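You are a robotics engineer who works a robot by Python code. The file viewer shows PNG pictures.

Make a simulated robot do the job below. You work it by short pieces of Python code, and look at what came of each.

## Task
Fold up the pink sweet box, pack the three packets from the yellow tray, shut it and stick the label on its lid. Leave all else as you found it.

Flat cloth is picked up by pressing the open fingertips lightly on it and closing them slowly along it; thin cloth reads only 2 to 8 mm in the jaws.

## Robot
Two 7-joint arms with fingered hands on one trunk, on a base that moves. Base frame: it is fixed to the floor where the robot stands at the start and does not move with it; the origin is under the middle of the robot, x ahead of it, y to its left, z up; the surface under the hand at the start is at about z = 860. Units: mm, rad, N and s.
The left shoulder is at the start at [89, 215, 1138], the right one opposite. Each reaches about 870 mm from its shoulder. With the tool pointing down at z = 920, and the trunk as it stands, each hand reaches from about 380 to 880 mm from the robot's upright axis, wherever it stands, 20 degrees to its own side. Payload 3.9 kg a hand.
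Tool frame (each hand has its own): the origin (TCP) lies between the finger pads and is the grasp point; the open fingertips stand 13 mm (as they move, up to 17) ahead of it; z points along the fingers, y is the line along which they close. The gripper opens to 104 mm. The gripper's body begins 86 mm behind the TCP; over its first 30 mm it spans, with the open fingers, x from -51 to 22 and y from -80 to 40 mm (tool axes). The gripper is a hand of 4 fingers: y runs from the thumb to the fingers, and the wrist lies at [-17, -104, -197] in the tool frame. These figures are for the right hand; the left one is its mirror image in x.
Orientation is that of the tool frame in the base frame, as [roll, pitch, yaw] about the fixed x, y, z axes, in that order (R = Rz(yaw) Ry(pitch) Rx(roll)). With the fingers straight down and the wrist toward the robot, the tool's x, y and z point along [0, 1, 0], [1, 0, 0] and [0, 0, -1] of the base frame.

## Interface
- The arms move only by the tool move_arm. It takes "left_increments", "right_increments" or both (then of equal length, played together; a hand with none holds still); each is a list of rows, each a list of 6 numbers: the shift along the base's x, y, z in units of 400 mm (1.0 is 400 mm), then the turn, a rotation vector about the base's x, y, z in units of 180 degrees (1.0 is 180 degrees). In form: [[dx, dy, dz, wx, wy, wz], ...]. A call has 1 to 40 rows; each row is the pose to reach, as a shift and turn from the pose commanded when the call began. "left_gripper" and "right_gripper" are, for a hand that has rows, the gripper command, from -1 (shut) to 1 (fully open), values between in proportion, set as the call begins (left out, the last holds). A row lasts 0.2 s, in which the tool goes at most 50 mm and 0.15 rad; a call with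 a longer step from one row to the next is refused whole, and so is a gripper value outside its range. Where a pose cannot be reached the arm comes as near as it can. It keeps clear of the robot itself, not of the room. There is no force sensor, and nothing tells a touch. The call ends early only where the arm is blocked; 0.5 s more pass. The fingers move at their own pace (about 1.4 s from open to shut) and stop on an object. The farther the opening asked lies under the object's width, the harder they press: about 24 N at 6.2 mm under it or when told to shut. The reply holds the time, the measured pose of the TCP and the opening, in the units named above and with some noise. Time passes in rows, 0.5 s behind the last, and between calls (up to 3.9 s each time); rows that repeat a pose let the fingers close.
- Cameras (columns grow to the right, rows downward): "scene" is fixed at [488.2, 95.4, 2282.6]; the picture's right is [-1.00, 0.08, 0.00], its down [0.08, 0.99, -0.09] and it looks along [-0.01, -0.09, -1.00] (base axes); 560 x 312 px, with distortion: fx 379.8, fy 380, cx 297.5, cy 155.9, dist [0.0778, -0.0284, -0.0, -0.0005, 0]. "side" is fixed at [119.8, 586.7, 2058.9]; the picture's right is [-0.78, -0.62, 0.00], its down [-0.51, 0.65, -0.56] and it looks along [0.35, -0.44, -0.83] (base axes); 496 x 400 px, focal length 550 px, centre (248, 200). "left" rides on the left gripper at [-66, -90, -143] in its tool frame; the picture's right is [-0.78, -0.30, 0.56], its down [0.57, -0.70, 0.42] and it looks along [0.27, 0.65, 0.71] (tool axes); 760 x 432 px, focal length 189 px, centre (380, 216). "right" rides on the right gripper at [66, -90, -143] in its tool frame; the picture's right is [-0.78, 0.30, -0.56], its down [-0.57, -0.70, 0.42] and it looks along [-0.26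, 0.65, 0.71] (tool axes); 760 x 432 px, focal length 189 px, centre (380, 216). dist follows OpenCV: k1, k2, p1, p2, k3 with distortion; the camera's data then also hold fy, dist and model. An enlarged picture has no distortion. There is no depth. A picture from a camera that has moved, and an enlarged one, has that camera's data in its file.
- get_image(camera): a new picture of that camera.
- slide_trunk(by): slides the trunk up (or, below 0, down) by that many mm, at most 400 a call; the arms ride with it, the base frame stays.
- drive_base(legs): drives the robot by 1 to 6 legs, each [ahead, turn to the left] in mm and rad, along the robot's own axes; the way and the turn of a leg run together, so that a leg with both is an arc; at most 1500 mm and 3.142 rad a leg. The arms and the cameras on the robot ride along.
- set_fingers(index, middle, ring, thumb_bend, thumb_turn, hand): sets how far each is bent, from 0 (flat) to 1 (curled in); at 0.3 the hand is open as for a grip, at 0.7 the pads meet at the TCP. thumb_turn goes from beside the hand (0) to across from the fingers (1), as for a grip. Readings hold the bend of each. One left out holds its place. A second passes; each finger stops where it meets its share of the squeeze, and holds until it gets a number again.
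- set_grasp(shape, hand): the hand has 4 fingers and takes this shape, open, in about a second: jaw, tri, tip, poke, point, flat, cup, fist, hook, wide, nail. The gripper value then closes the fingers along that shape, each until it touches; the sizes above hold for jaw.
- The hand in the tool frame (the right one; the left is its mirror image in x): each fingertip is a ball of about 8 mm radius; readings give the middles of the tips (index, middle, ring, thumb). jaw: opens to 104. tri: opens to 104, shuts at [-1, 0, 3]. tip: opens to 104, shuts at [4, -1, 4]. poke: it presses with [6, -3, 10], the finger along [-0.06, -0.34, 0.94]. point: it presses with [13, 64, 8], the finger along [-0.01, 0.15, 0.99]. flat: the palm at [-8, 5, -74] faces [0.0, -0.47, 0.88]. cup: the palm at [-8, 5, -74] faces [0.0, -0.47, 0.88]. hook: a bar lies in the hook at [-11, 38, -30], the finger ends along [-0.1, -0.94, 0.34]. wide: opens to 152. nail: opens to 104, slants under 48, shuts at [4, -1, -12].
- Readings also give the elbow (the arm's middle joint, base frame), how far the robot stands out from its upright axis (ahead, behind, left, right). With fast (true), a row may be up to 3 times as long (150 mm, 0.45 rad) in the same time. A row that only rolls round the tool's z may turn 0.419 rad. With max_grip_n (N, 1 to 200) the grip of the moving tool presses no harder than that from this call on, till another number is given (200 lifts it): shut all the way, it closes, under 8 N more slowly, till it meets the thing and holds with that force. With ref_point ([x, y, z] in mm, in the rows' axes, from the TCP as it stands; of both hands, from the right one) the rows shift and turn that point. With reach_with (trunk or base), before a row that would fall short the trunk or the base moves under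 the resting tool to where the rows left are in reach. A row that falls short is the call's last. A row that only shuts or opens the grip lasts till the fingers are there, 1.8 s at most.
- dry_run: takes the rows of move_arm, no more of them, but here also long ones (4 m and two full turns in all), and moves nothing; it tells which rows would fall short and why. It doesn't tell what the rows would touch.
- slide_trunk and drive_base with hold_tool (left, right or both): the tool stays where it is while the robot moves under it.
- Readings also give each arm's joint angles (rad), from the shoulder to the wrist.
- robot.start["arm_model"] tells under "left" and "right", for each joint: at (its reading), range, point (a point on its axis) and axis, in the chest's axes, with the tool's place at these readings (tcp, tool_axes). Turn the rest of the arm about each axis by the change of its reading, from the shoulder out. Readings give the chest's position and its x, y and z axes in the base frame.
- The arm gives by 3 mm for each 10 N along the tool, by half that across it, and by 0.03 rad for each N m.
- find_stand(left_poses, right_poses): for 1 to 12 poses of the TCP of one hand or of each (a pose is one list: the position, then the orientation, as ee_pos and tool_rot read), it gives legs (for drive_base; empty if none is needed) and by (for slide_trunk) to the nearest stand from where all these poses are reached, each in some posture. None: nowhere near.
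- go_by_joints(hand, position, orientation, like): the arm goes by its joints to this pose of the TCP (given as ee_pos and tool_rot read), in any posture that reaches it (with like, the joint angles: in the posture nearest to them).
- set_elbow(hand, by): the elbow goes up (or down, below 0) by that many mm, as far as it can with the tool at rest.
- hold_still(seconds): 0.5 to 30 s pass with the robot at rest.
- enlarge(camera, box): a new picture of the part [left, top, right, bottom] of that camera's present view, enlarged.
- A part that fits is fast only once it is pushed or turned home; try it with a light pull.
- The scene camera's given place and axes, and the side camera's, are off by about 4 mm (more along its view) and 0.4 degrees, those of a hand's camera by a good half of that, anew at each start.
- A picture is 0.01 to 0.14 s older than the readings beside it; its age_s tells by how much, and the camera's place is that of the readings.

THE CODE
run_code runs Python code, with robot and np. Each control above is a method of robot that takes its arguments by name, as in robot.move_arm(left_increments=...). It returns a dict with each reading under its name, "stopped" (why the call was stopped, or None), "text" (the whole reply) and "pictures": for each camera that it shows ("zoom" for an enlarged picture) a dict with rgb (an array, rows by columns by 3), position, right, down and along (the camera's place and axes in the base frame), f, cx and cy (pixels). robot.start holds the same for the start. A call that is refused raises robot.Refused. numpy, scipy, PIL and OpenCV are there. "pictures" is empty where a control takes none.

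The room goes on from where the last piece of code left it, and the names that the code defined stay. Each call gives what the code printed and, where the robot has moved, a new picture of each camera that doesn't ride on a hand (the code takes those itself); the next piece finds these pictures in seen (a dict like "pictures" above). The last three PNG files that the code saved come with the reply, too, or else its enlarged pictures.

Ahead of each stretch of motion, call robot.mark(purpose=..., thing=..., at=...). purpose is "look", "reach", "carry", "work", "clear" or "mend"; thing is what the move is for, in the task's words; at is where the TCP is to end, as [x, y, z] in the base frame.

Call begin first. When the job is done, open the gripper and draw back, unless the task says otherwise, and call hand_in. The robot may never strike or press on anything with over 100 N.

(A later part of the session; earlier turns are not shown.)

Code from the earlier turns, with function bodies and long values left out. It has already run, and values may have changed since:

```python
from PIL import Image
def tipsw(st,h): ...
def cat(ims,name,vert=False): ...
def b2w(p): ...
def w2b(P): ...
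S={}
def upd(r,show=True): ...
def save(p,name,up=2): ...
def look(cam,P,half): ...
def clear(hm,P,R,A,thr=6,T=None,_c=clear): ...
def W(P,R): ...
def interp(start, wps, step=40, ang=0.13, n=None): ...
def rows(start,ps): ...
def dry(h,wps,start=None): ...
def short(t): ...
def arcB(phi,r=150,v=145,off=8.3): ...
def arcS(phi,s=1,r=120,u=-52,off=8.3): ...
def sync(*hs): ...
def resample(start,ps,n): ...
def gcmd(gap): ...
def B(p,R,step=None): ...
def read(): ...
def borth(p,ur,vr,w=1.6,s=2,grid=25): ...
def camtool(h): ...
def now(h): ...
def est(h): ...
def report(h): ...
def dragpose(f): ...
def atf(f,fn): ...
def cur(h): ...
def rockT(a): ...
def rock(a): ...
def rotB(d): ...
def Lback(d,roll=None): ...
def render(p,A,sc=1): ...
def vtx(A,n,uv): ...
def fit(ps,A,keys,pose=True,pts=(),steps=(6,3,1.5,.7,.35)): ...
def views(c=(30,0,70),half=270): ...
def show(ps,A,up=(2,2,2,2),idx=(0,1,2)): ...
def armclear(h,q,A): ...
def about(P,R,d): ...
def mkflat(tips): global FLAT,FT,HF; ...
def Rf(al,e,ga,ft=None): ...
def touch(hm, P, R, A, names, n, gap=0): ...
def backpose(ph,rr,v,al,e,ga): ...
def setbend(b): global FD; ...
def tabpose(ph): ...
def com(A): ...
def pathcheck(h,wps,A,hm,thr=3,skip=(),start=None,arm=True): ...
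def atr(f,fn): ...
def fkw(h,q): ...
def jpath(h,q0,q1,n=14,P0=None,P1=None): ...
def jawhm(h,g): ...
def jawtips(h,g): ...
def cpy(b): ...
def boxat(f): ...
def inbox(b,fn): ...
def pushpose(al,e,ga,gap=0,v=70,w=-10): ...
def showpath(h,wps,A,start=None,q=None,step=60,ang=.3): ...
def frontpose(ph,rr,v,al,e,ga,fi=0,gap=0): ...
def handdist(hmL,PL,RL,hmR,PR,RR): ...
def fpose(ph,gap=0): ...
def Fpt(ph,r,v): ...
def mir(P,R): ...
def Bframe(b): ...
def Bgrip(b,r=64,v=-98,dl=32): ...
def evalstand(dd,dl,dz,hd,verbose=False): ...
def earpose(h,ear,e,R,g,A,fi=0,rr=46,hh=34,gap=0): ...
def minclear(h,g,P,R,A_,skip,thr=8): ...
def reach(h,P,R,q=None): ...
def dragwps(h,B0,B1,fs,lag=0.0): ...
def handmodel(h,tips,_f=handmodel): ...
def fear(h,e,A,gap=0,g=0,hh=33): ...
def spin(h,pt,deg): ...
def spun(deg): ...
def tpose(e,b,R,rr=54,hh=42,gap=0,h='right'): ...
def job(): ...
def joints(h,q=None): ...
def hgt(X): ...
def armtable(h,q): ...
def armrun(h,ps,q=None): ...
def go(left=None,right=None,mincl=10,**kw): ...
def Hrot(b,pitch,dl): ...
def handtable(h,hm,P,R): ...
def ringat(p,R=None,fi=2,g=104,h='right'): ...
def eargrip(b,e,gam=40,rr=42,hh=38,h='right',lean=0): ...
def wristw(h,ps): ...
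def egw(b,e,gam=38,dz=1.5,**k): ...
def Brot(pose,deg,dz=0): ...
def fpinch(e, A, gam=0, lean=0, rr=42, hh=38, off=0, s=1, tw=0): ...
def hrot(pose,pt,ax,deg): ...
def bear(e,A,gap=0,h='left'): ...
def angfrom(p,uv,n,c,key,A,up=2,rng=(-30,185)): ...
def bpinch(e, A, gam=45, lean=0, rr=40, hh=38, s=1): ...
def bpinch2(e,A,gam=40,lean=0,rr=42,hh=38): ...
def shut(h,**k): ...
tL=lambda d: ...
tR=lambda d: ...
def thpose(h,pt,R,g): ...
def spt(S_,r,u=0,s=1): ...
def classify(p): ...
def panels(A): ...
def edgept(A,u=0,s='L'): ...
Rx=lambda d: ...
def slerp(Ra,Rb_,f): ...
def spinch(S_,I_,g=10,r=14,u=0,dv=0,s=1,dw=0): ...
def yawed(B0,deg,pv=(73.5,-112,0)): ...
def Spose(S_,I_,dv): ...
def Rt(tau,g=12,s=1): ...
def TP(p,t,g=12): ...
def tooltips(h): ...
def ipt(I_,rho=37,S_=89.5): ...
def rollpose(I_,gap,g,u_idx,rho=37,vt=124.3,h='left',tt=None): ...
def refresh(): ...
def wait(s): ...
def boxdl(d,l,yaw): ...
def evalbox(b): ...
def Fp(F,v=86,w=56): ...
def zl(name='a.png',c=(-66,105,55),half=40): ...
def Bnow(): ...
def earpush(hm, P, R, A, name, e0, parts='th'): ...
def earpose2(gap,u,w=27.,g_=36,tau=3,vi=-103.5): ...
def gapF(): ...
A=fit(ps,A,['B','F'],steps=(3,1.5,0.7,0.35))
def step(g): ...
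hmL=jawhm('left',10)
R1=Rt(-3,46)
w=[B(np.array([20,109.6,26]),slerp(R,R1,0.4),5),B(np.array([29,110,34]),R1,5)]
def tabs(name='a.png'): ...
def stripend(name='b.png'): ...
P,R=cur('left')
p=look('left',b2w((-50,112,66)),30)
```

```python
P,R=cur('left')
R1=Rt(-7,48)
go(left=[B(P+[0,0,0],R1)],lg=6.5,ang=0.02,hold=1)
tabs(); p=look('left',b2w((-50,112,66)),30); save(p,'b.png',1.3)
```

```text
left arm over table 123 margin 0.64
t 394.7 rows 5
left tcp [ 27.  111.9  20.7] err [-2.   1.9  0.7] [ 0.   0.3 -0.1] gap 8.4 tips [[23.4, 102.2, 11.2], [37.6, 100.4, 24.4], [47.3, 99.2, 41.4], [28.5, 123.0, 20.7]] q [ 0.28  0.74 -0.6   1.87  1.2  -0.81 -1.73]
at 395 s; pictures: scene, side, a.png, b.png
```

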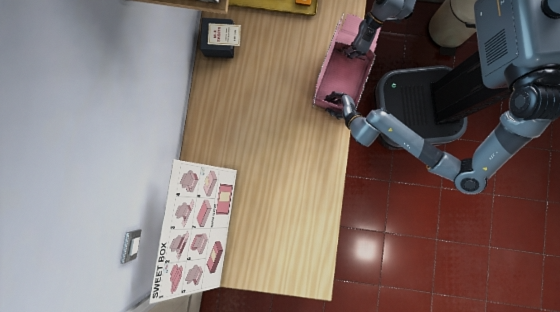

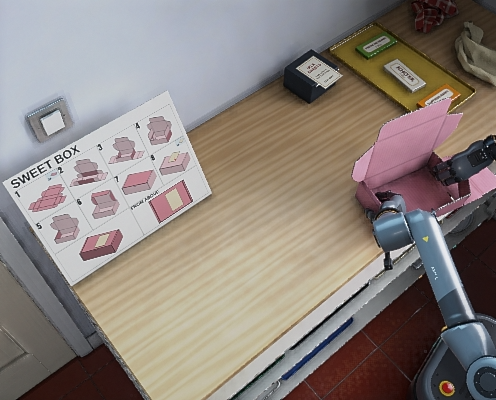

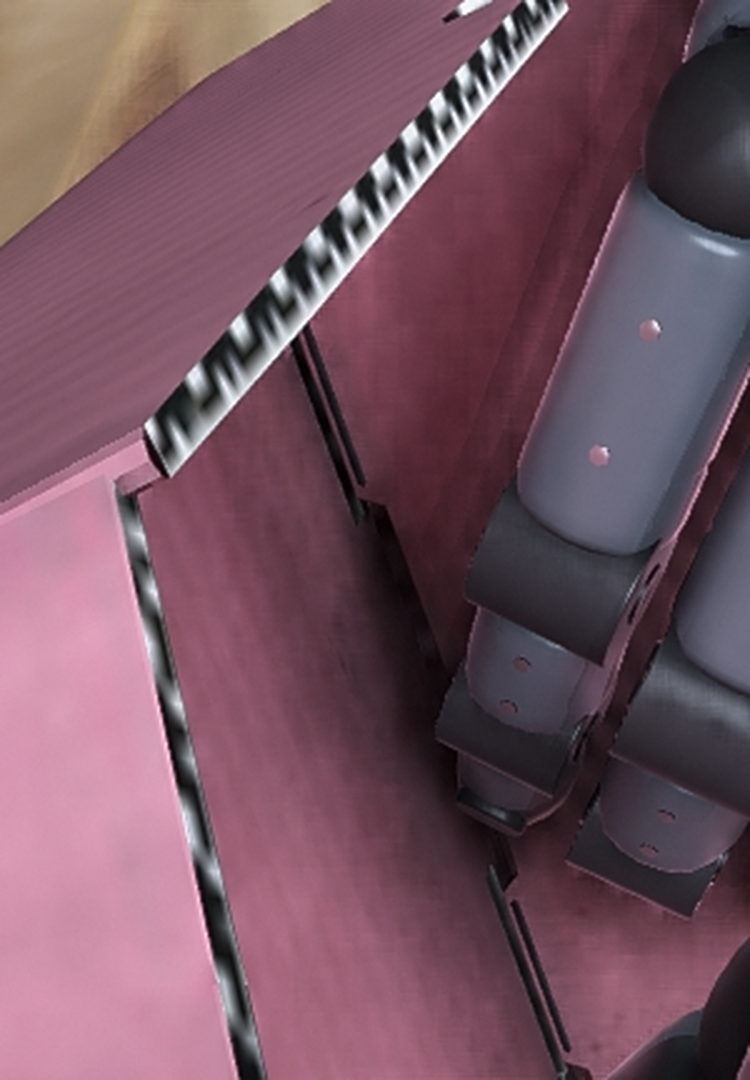

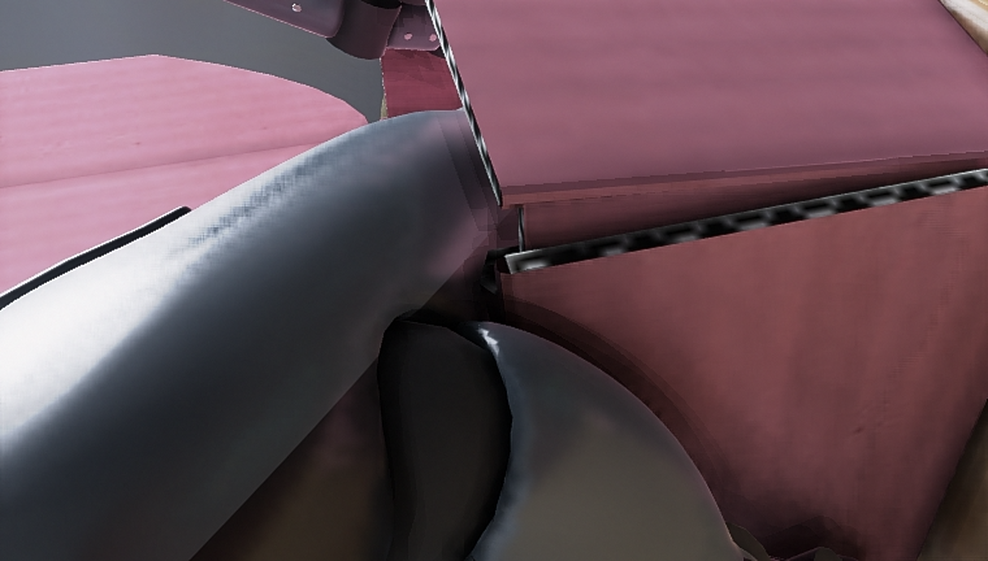

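```python
P,R=cur('left')
idx=P+R@jawtips('left',10)[0]
P1,R1=hrot((P,R),idx,(0,1,0),-6); print((P1-P).round(1),R1[:,2].round(2))
go(left=[B(P1+[3,0,0.5],R1)],lg=10.5,ang=0.025,hold=1)
tabs(); p=look('left',b2w((-50,112,66)),30); save(p,'b.png',1.3)
```

```text
[-1.   0.   0.2] [ 0.81  0.08 -0.58]
left arm over table 539 margin 0.63
t 396.4 rows 6
left tcp [ 29.1 111.   24.7] err [-1.8  1.   4.1] [ 0.1  1.2 -0.2] gap 10.7 tips [[27.7, 99.9, 14.4], [38.6, 98.4, 29.6], [47.5, 98.3, 47.1], [31.1, 123.5, 24.6]] q [ 0.24  0.74 -0.58  1.89  1.21 -0.73 -1.81]
at 396 s; pictures: scene, side, a.png, b.png
```

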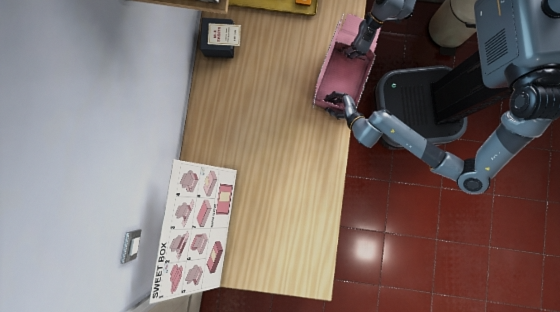

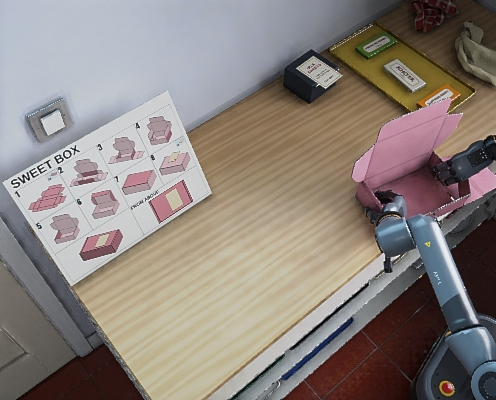

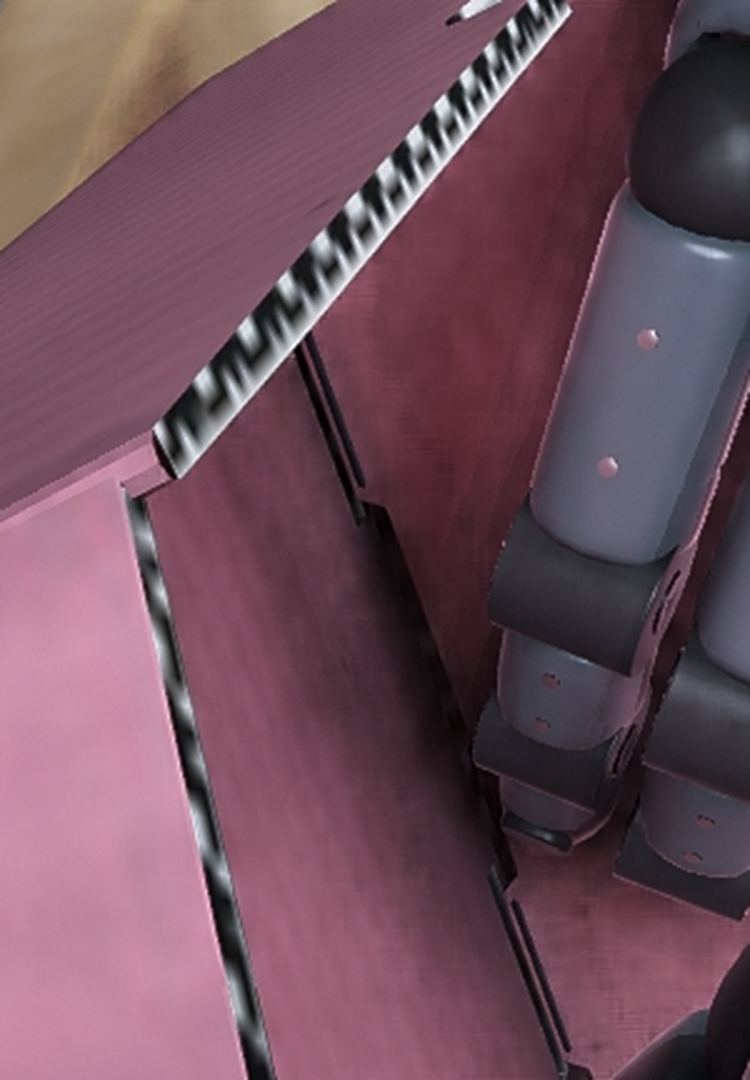

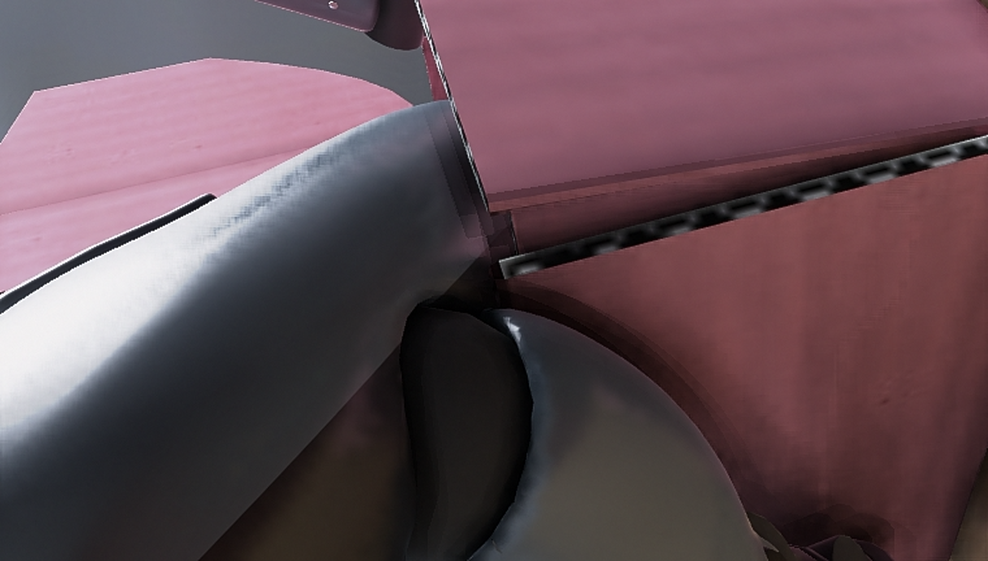

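```python
P,R=cur('left')
go(left=[B(P+[0,-1,7],R,3.5)],lg=12.5,hold=1)
tabs('a.png')
```

```text
left arm over table 115 margin 0.62
t 397.8 rows 4
left tcp [ 28.9 109.6  27.8] err [-2.1  0.6  0.2] [-0.3  0.3 -0.4] gap 13.8 tips [[26.5, 96.7, 18.1], [37.6, 95.1, 33.4], [46.2, 96.0, 50.1], [30.4, 122.1, 28.1]] q [ 0.23  0.74 -0.58  1.9   1.2  -0.72 -1.81]
at 398 s; pictures: scene, side, a.png
```

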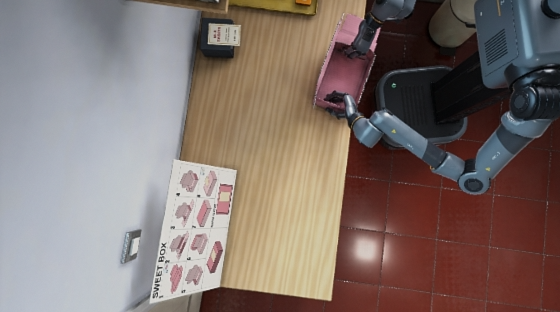

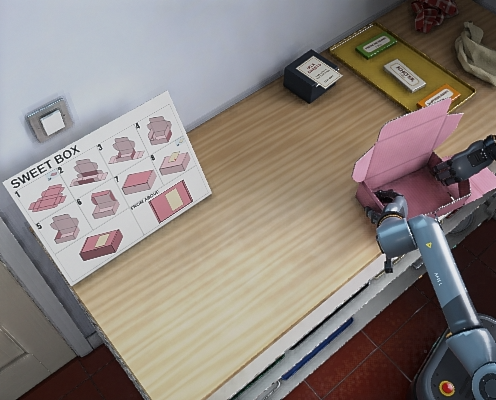

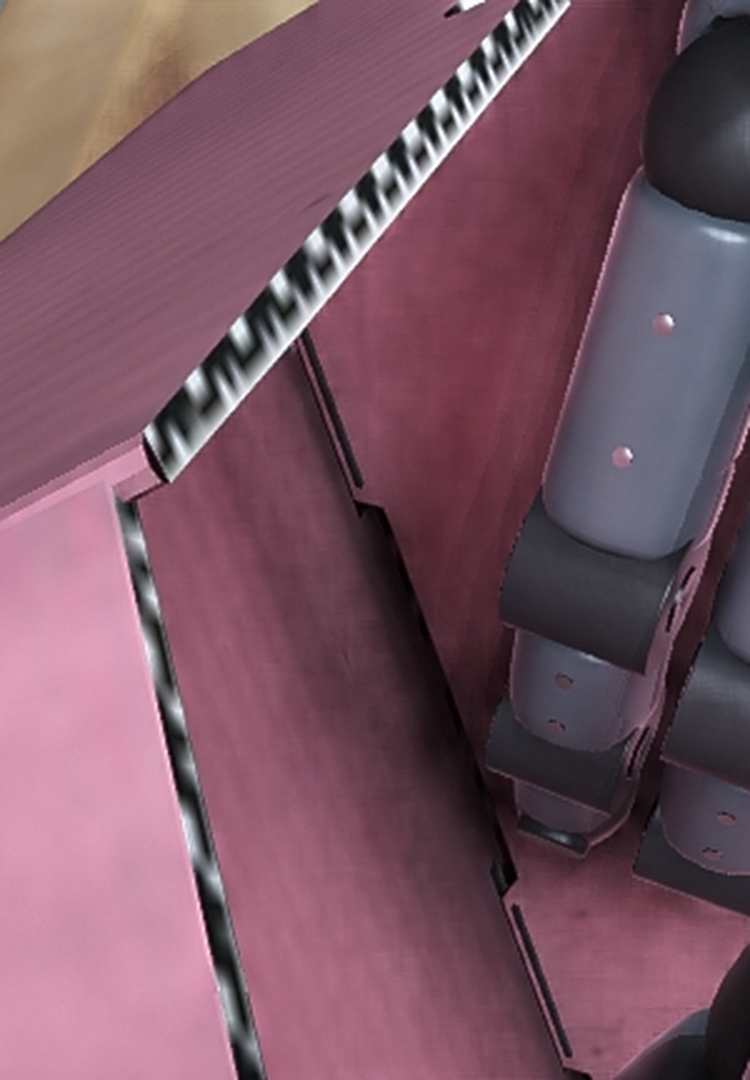

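```python
P,R=cur('left')
go(left=[B(P+[0,0.5,-8],R,2.5)],hold=0)
tabs('b.png')
go(left=[B(P+[0,0.5,-8.01],R)],lg=8,hold=2)
tabs('a.png'); p=look('left',b2w((-50,112,66)),30); save(p,'c.png',1.3)
```

```text
left arm over table 538 margin 0.62
t 399.1 rows 4
left tcp [ 28.5 109.9  25. ] err [-2.5  0.4  5.4] [0.  0.8 0. ] gap 13.0 tips [[26.1, 99.3, 15.7], [37.3, 95.5, 30.4], [46.1, 96.4, 47.0], [30.0, 122.0, 26.0]] q [ 0.24  0.74 -0.58  1.89  1.2  -0.72 -1.8 ]
left arm over table 538 margin 0.64
t 400.4 rows 3
left tcp [ 28.5 110.   24.7] err [-2.5  0.5  5. ] [0.2 1.1 0. ] gap 11.0 tips [[25.8, 99.6, 15.5], [37.1, 98.1, 30.5], [46.1, 98.5, 47.2], [29.2, 121.4, 25.4]] q [ 0.24  0.74 -0.59  1.89  1.19 -0.72 -1.8 ]
at 400 s; pictures: scene, side, b.png, a.png, c.png
```

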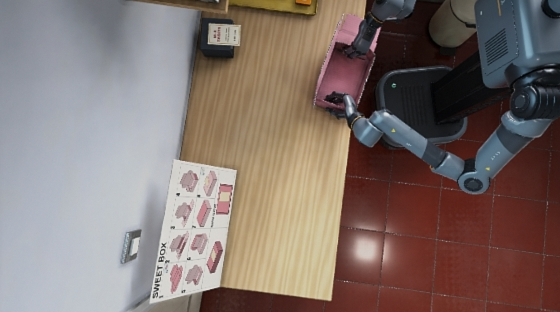

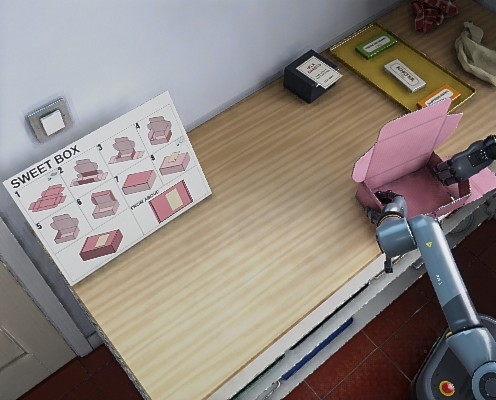

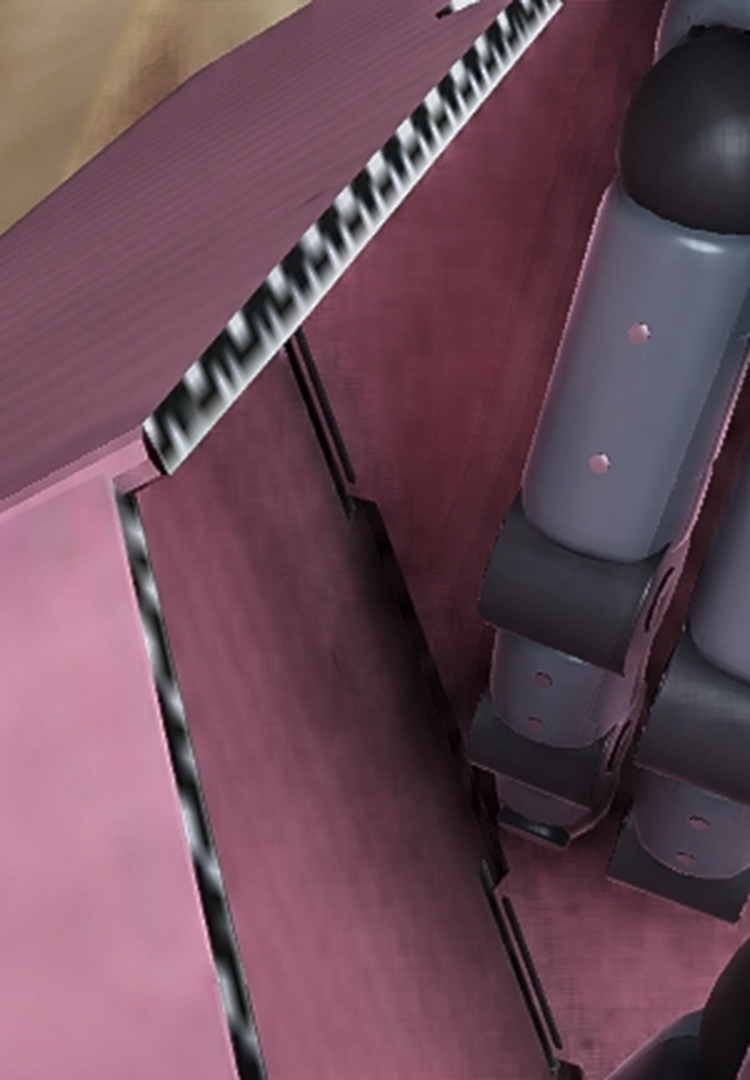

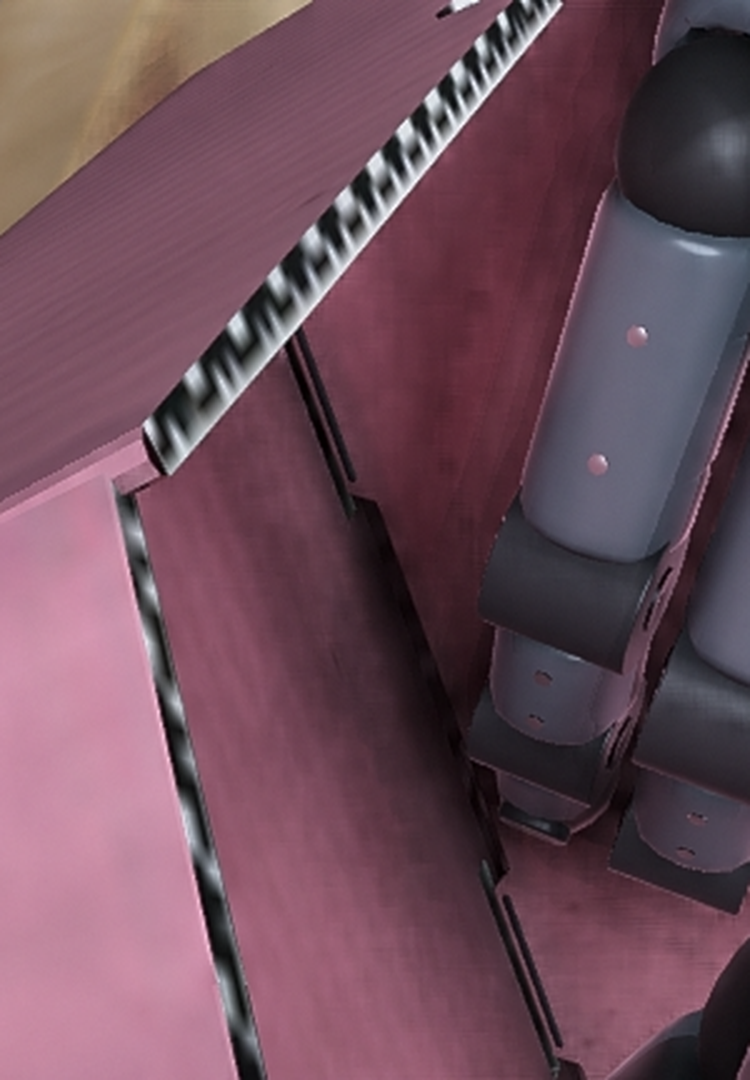

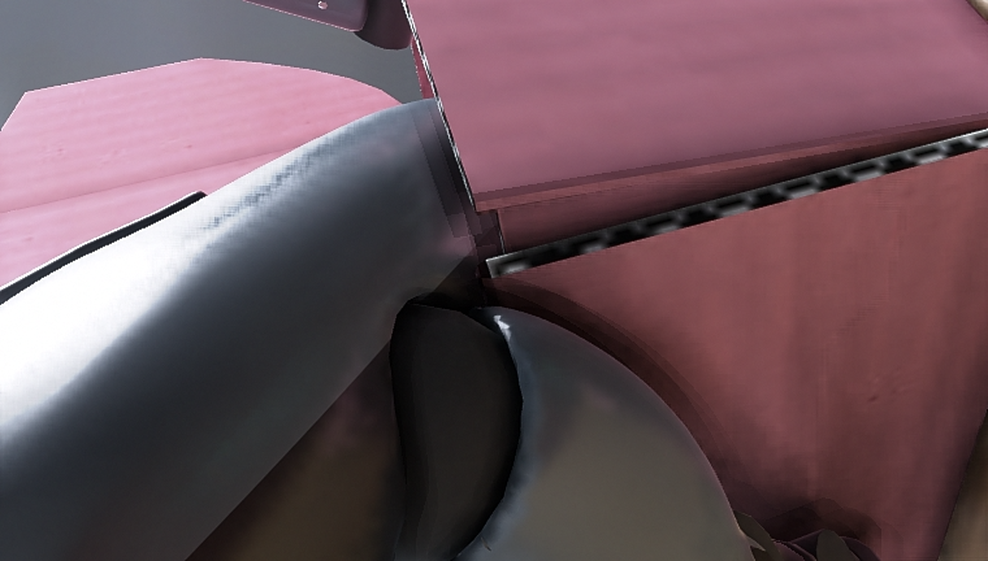

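```python
P,R=cur('left')
go(left=[B(P+[0,-0.5,8],R,4)],lg=16.5,hold=1)
go(left=[B(P+[0,-0.5,-1],R,3)],hold=1)
tabs('a.png')
```

```text
left arm over table 115 margin 0.62
t 401.5 rows 4
left tcp [ 28.6 109.3  28. ] err [-2.3  0.3  0.4] [-0.2  0.3 -0.2] gap 17.3 tips [[26.6, 95.2, 18.0], [37.0, 95.9, 33.1], [46.7, 93.9, 50.4], [30.1, 123.5, 28.4]] q [ 0.23  0.74 -0.58  1.9   1.2  -0.72 -1.81]
left arm over table 537 margin 0.62
t 402.4 rows 4
left tcp [ 29.3 109.4  25.2] err [-1.6  0.4  6.5] [-0.   0.7 -0. ] gap 17.1 tips [[26.8, 98.7, 15.9], [37.9, 96.2, 30.5], [47.6, 94.0, 47.4], [30.7, 123.5, 25.6]] q [ 0.24  0.74 -0.59  1.89  1.2  -0.72 -1.81]
at 402 s; pictures: scene, side, a.png
```

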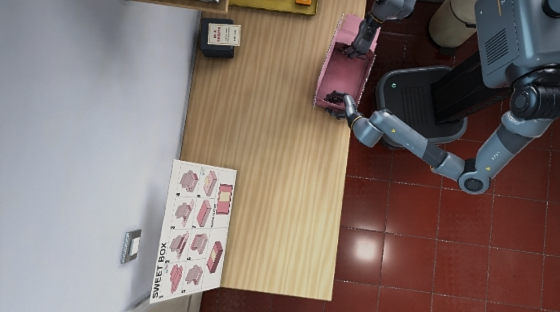

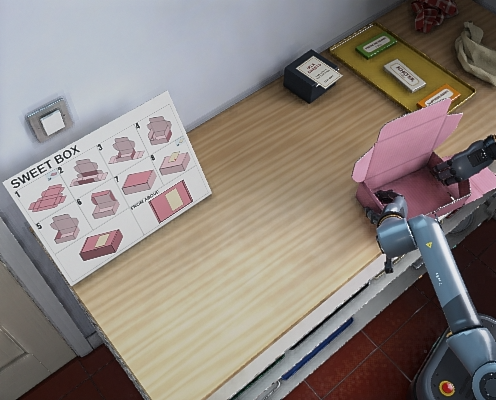

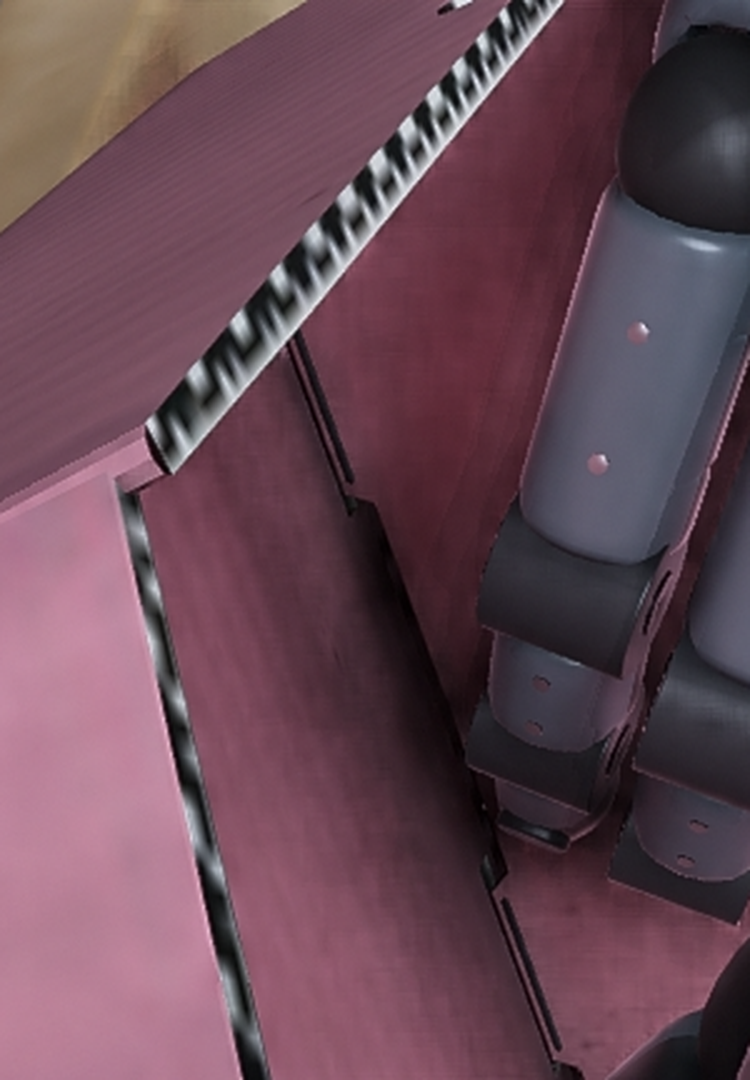

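```python
p=look('right',b2w((-55,100,70)),15); save(p,'a.png',1.6)
p=look('left',b2w((-65,108,70)),12); im=np.clip(p['rgb'].astype(float)*1.8,0,255).astype(np.uint8); Image.fromarray(im).resize((1216,691),Image.LANCZOS).save('b.png')
p=look('scene',b2w((-30,108,70)),60); save(p,'c.png',2)
print(tooltips('left').round(1),S['left_bend'])
```

```text
[[ -7.9  11.7   2.6]
 [ 10.6  12.5   2.6]
 [ 30.   12.8   0.2]
 [ -0.1 -14.1   2. ]] [0.68, 0.67, 0.67, 0.64, 1.0]
at 402 s; pictures: a.png, b.png, c.png
```

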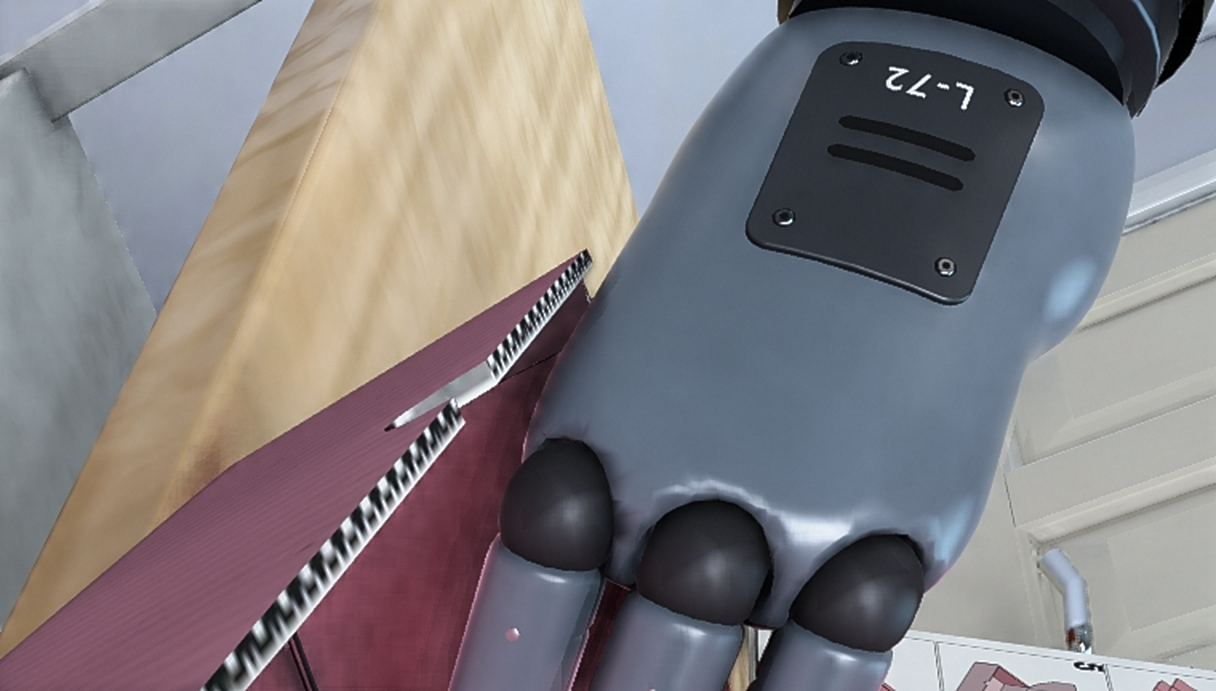

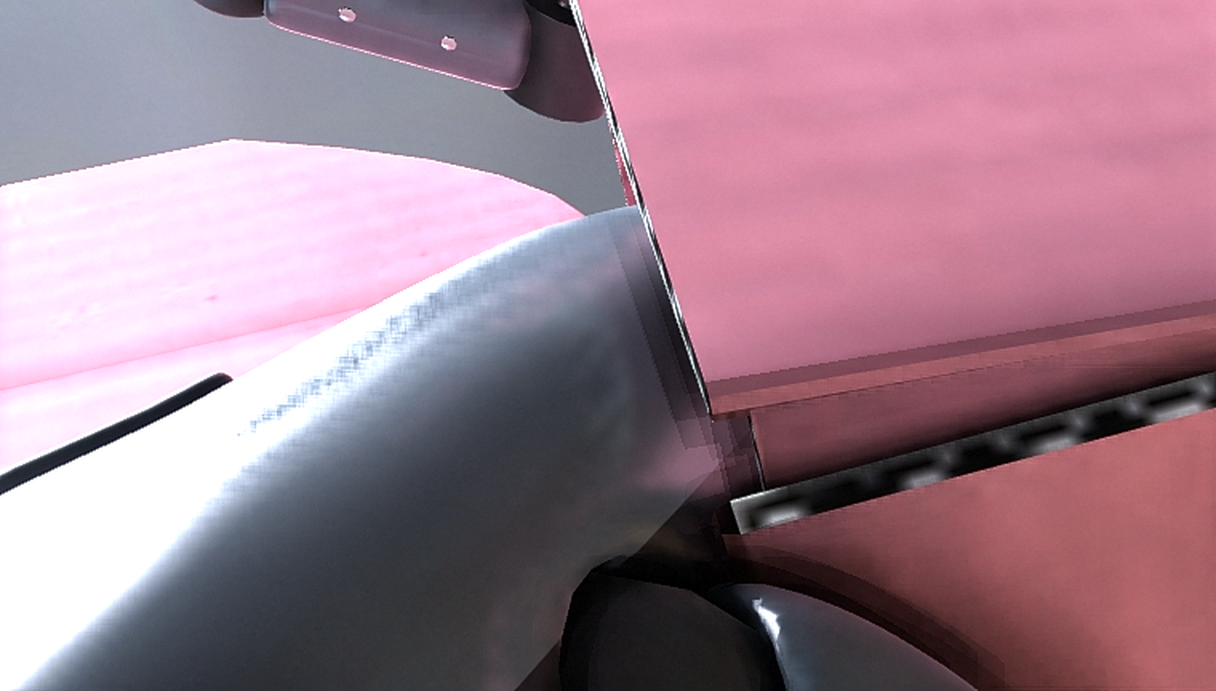

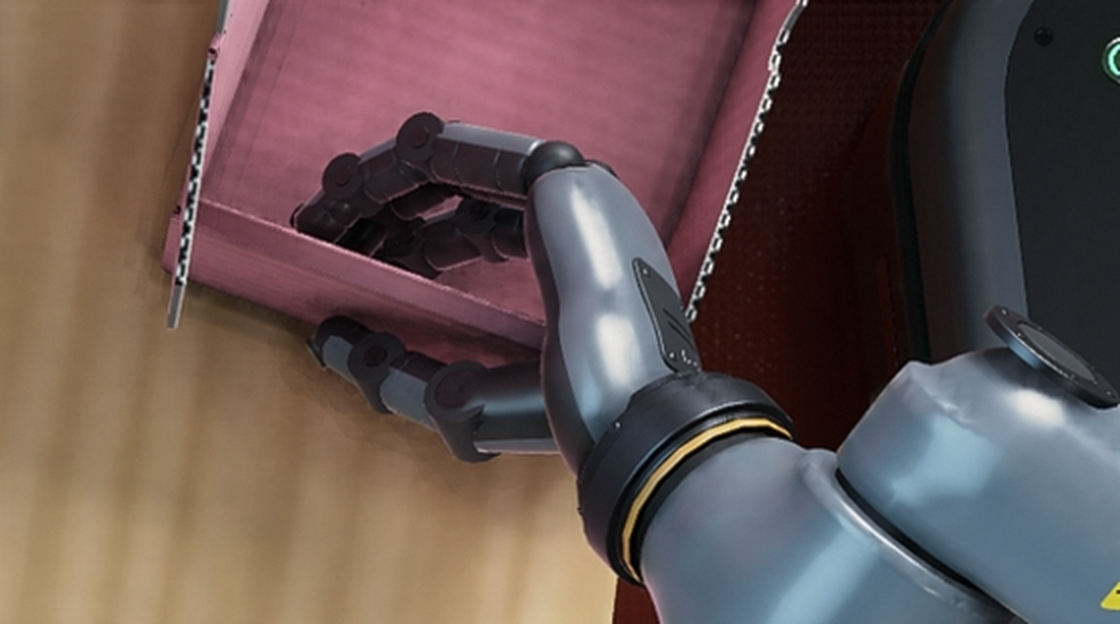

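```python
def tabim():
    p=look('right',b2w((-5,107,5)),12); return Image.fromarray(p['rgb']).crop((320,120,490,432)).resize((476,874),Image.LANCZOS)
P,R=cur('left')
go(left=[B(P+[4,-1,9],R,5),B(P+[10,-1,9],R,6)],lg=23,hold=1); ims=[tabim()]
go(left=[B(P+[10,-1,-3],R,3)],hold=1); ims.append(tabim()); print(tooltips('left').round(1).tolist(),S['left_bend'])
cat(ims,'a.png')
```

```text
left arm over table 110 margin 0.63
t 403.7 rows 4
left tcp [ 38.2 108.1  28.7] err [-2.8  0.1  1.1] [-0.3  0.1 -0.6] gap 23.6 tips [[36.2, 91.0, 18.3], [48.0, 90.2, 33.9], [56.9, 90.6, 50.9], [40.0, 125.6, 30.6]] q [ 0.26  0.73 -0.59  1.87  1.22 -0.72 -1.82]
left arm over table 103 margin 0.66
t 405.1 rows 5
left tcp [ 37.7 109.4  24.1] err [-3.3  1.4  8.5] [-0.1  1.2 -0.3] gap 22.2 tips [[35.6, 94.4, 14.3], [47.7, 91.5, 29.1], [56.9, 91.8, 45.9], [38.7, 126.4, 24.8]] q [ 0.28  0.72 -0.6   1.85  1.22 -0.73 -1.81]
[[-7.7, 16.0, 3.1], [11.6, 17.2, 3.6], [30.4, 14.9, 0.9], [-0.4, -17.0, 1.7]] [0.65, 0.64, 0.65, 0.61, 1.0]
at 405 s; pictures: scene, side, a.png
```

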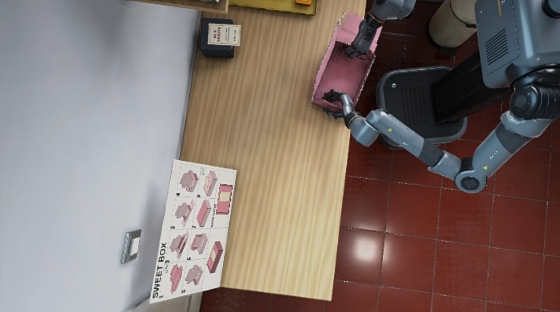

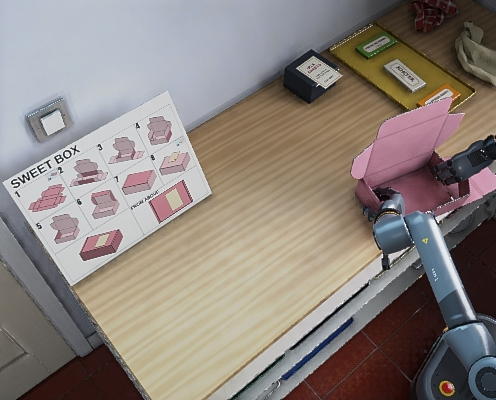

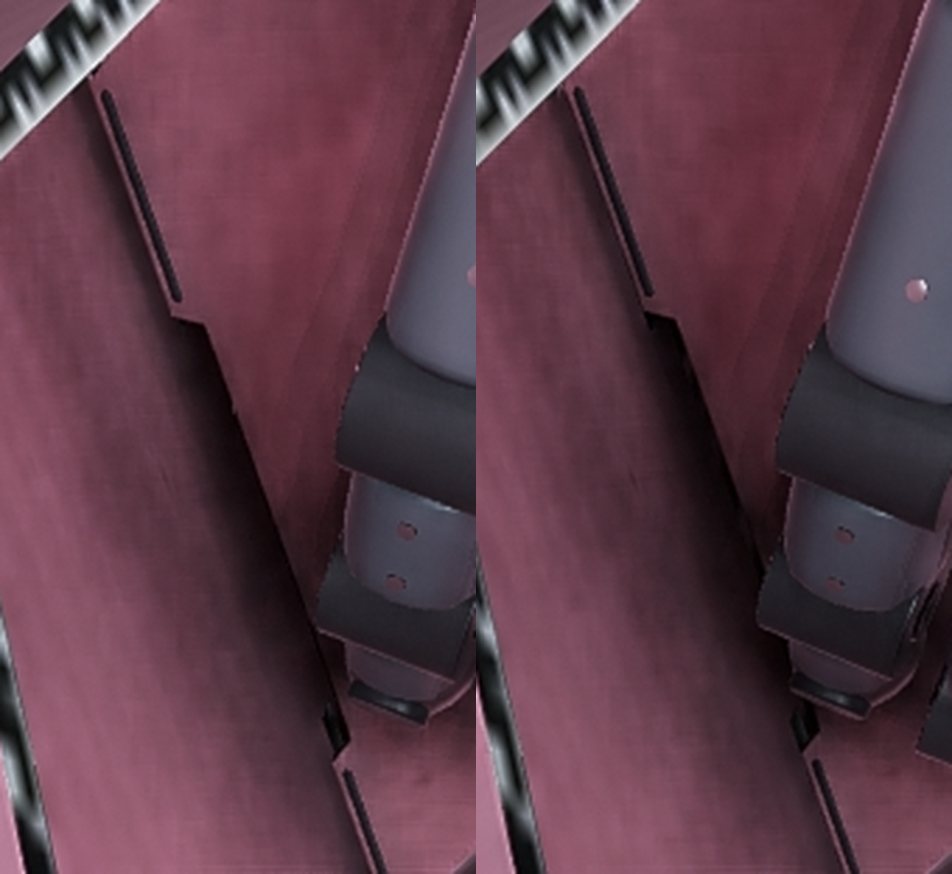

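```python
ims=[]
def step(g):
    r=robot.move_arm(left_increments=[[0]*6]*2,left_gripper=gcmd(g)); upd(r,False)
    t=w2b(tipsw(S,'left')); print(g,'v',t[:,1].round(1),'z',round(w2b(est('left'))[2],1),S['left_finger_gap']); ims.append(tabim())
for g in(19.5,16.5): step(g)
cat(ims,'a.png')
```

```text
19.5 v [ 92.1  91.   91.4 124.7] z 24.0 19.7
16.5 v [ 97.3  94.3  91.9 121. ] z 23.7 17.6
at 407 s; pictures: scene, side, a.png
```

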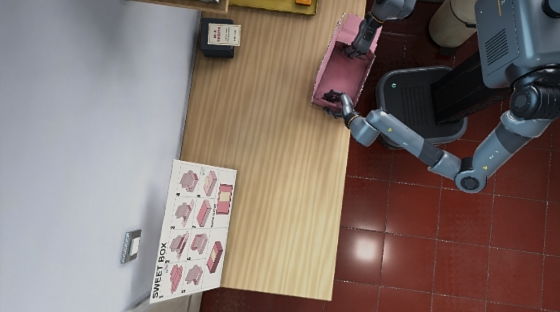

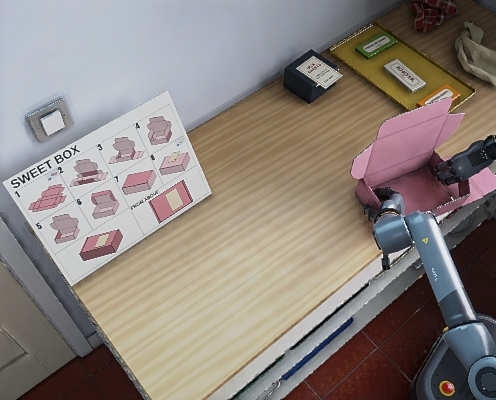

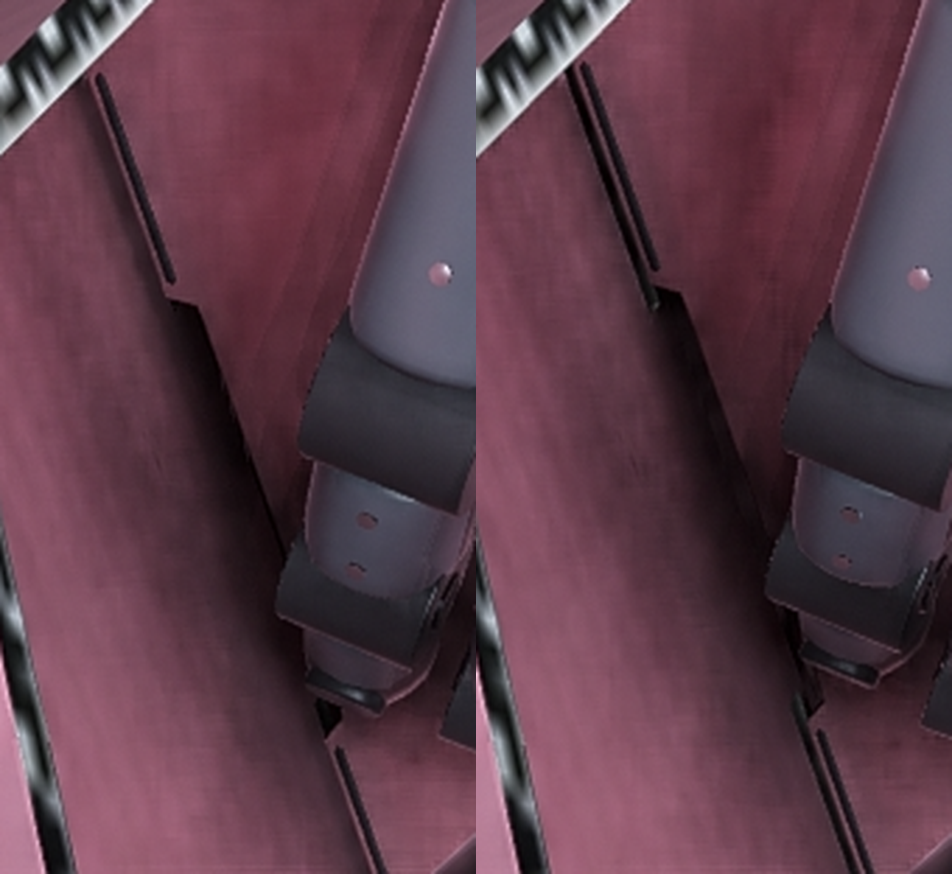

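```python
pa=look('right',b2w((30,107,40)),62); save(pa,'a.png',2); print(w2b(pa['position']).round())
pb=look('side',b2w((40,112,60)),45); save(pb,'b.png',2)
pc=look('scene',b2w((20,112,60)),45); save(pc,'c.png',2)
```

```text
[-110. -222.  114.]
at 407 s; pictures: a.png, b.png, c.png
```

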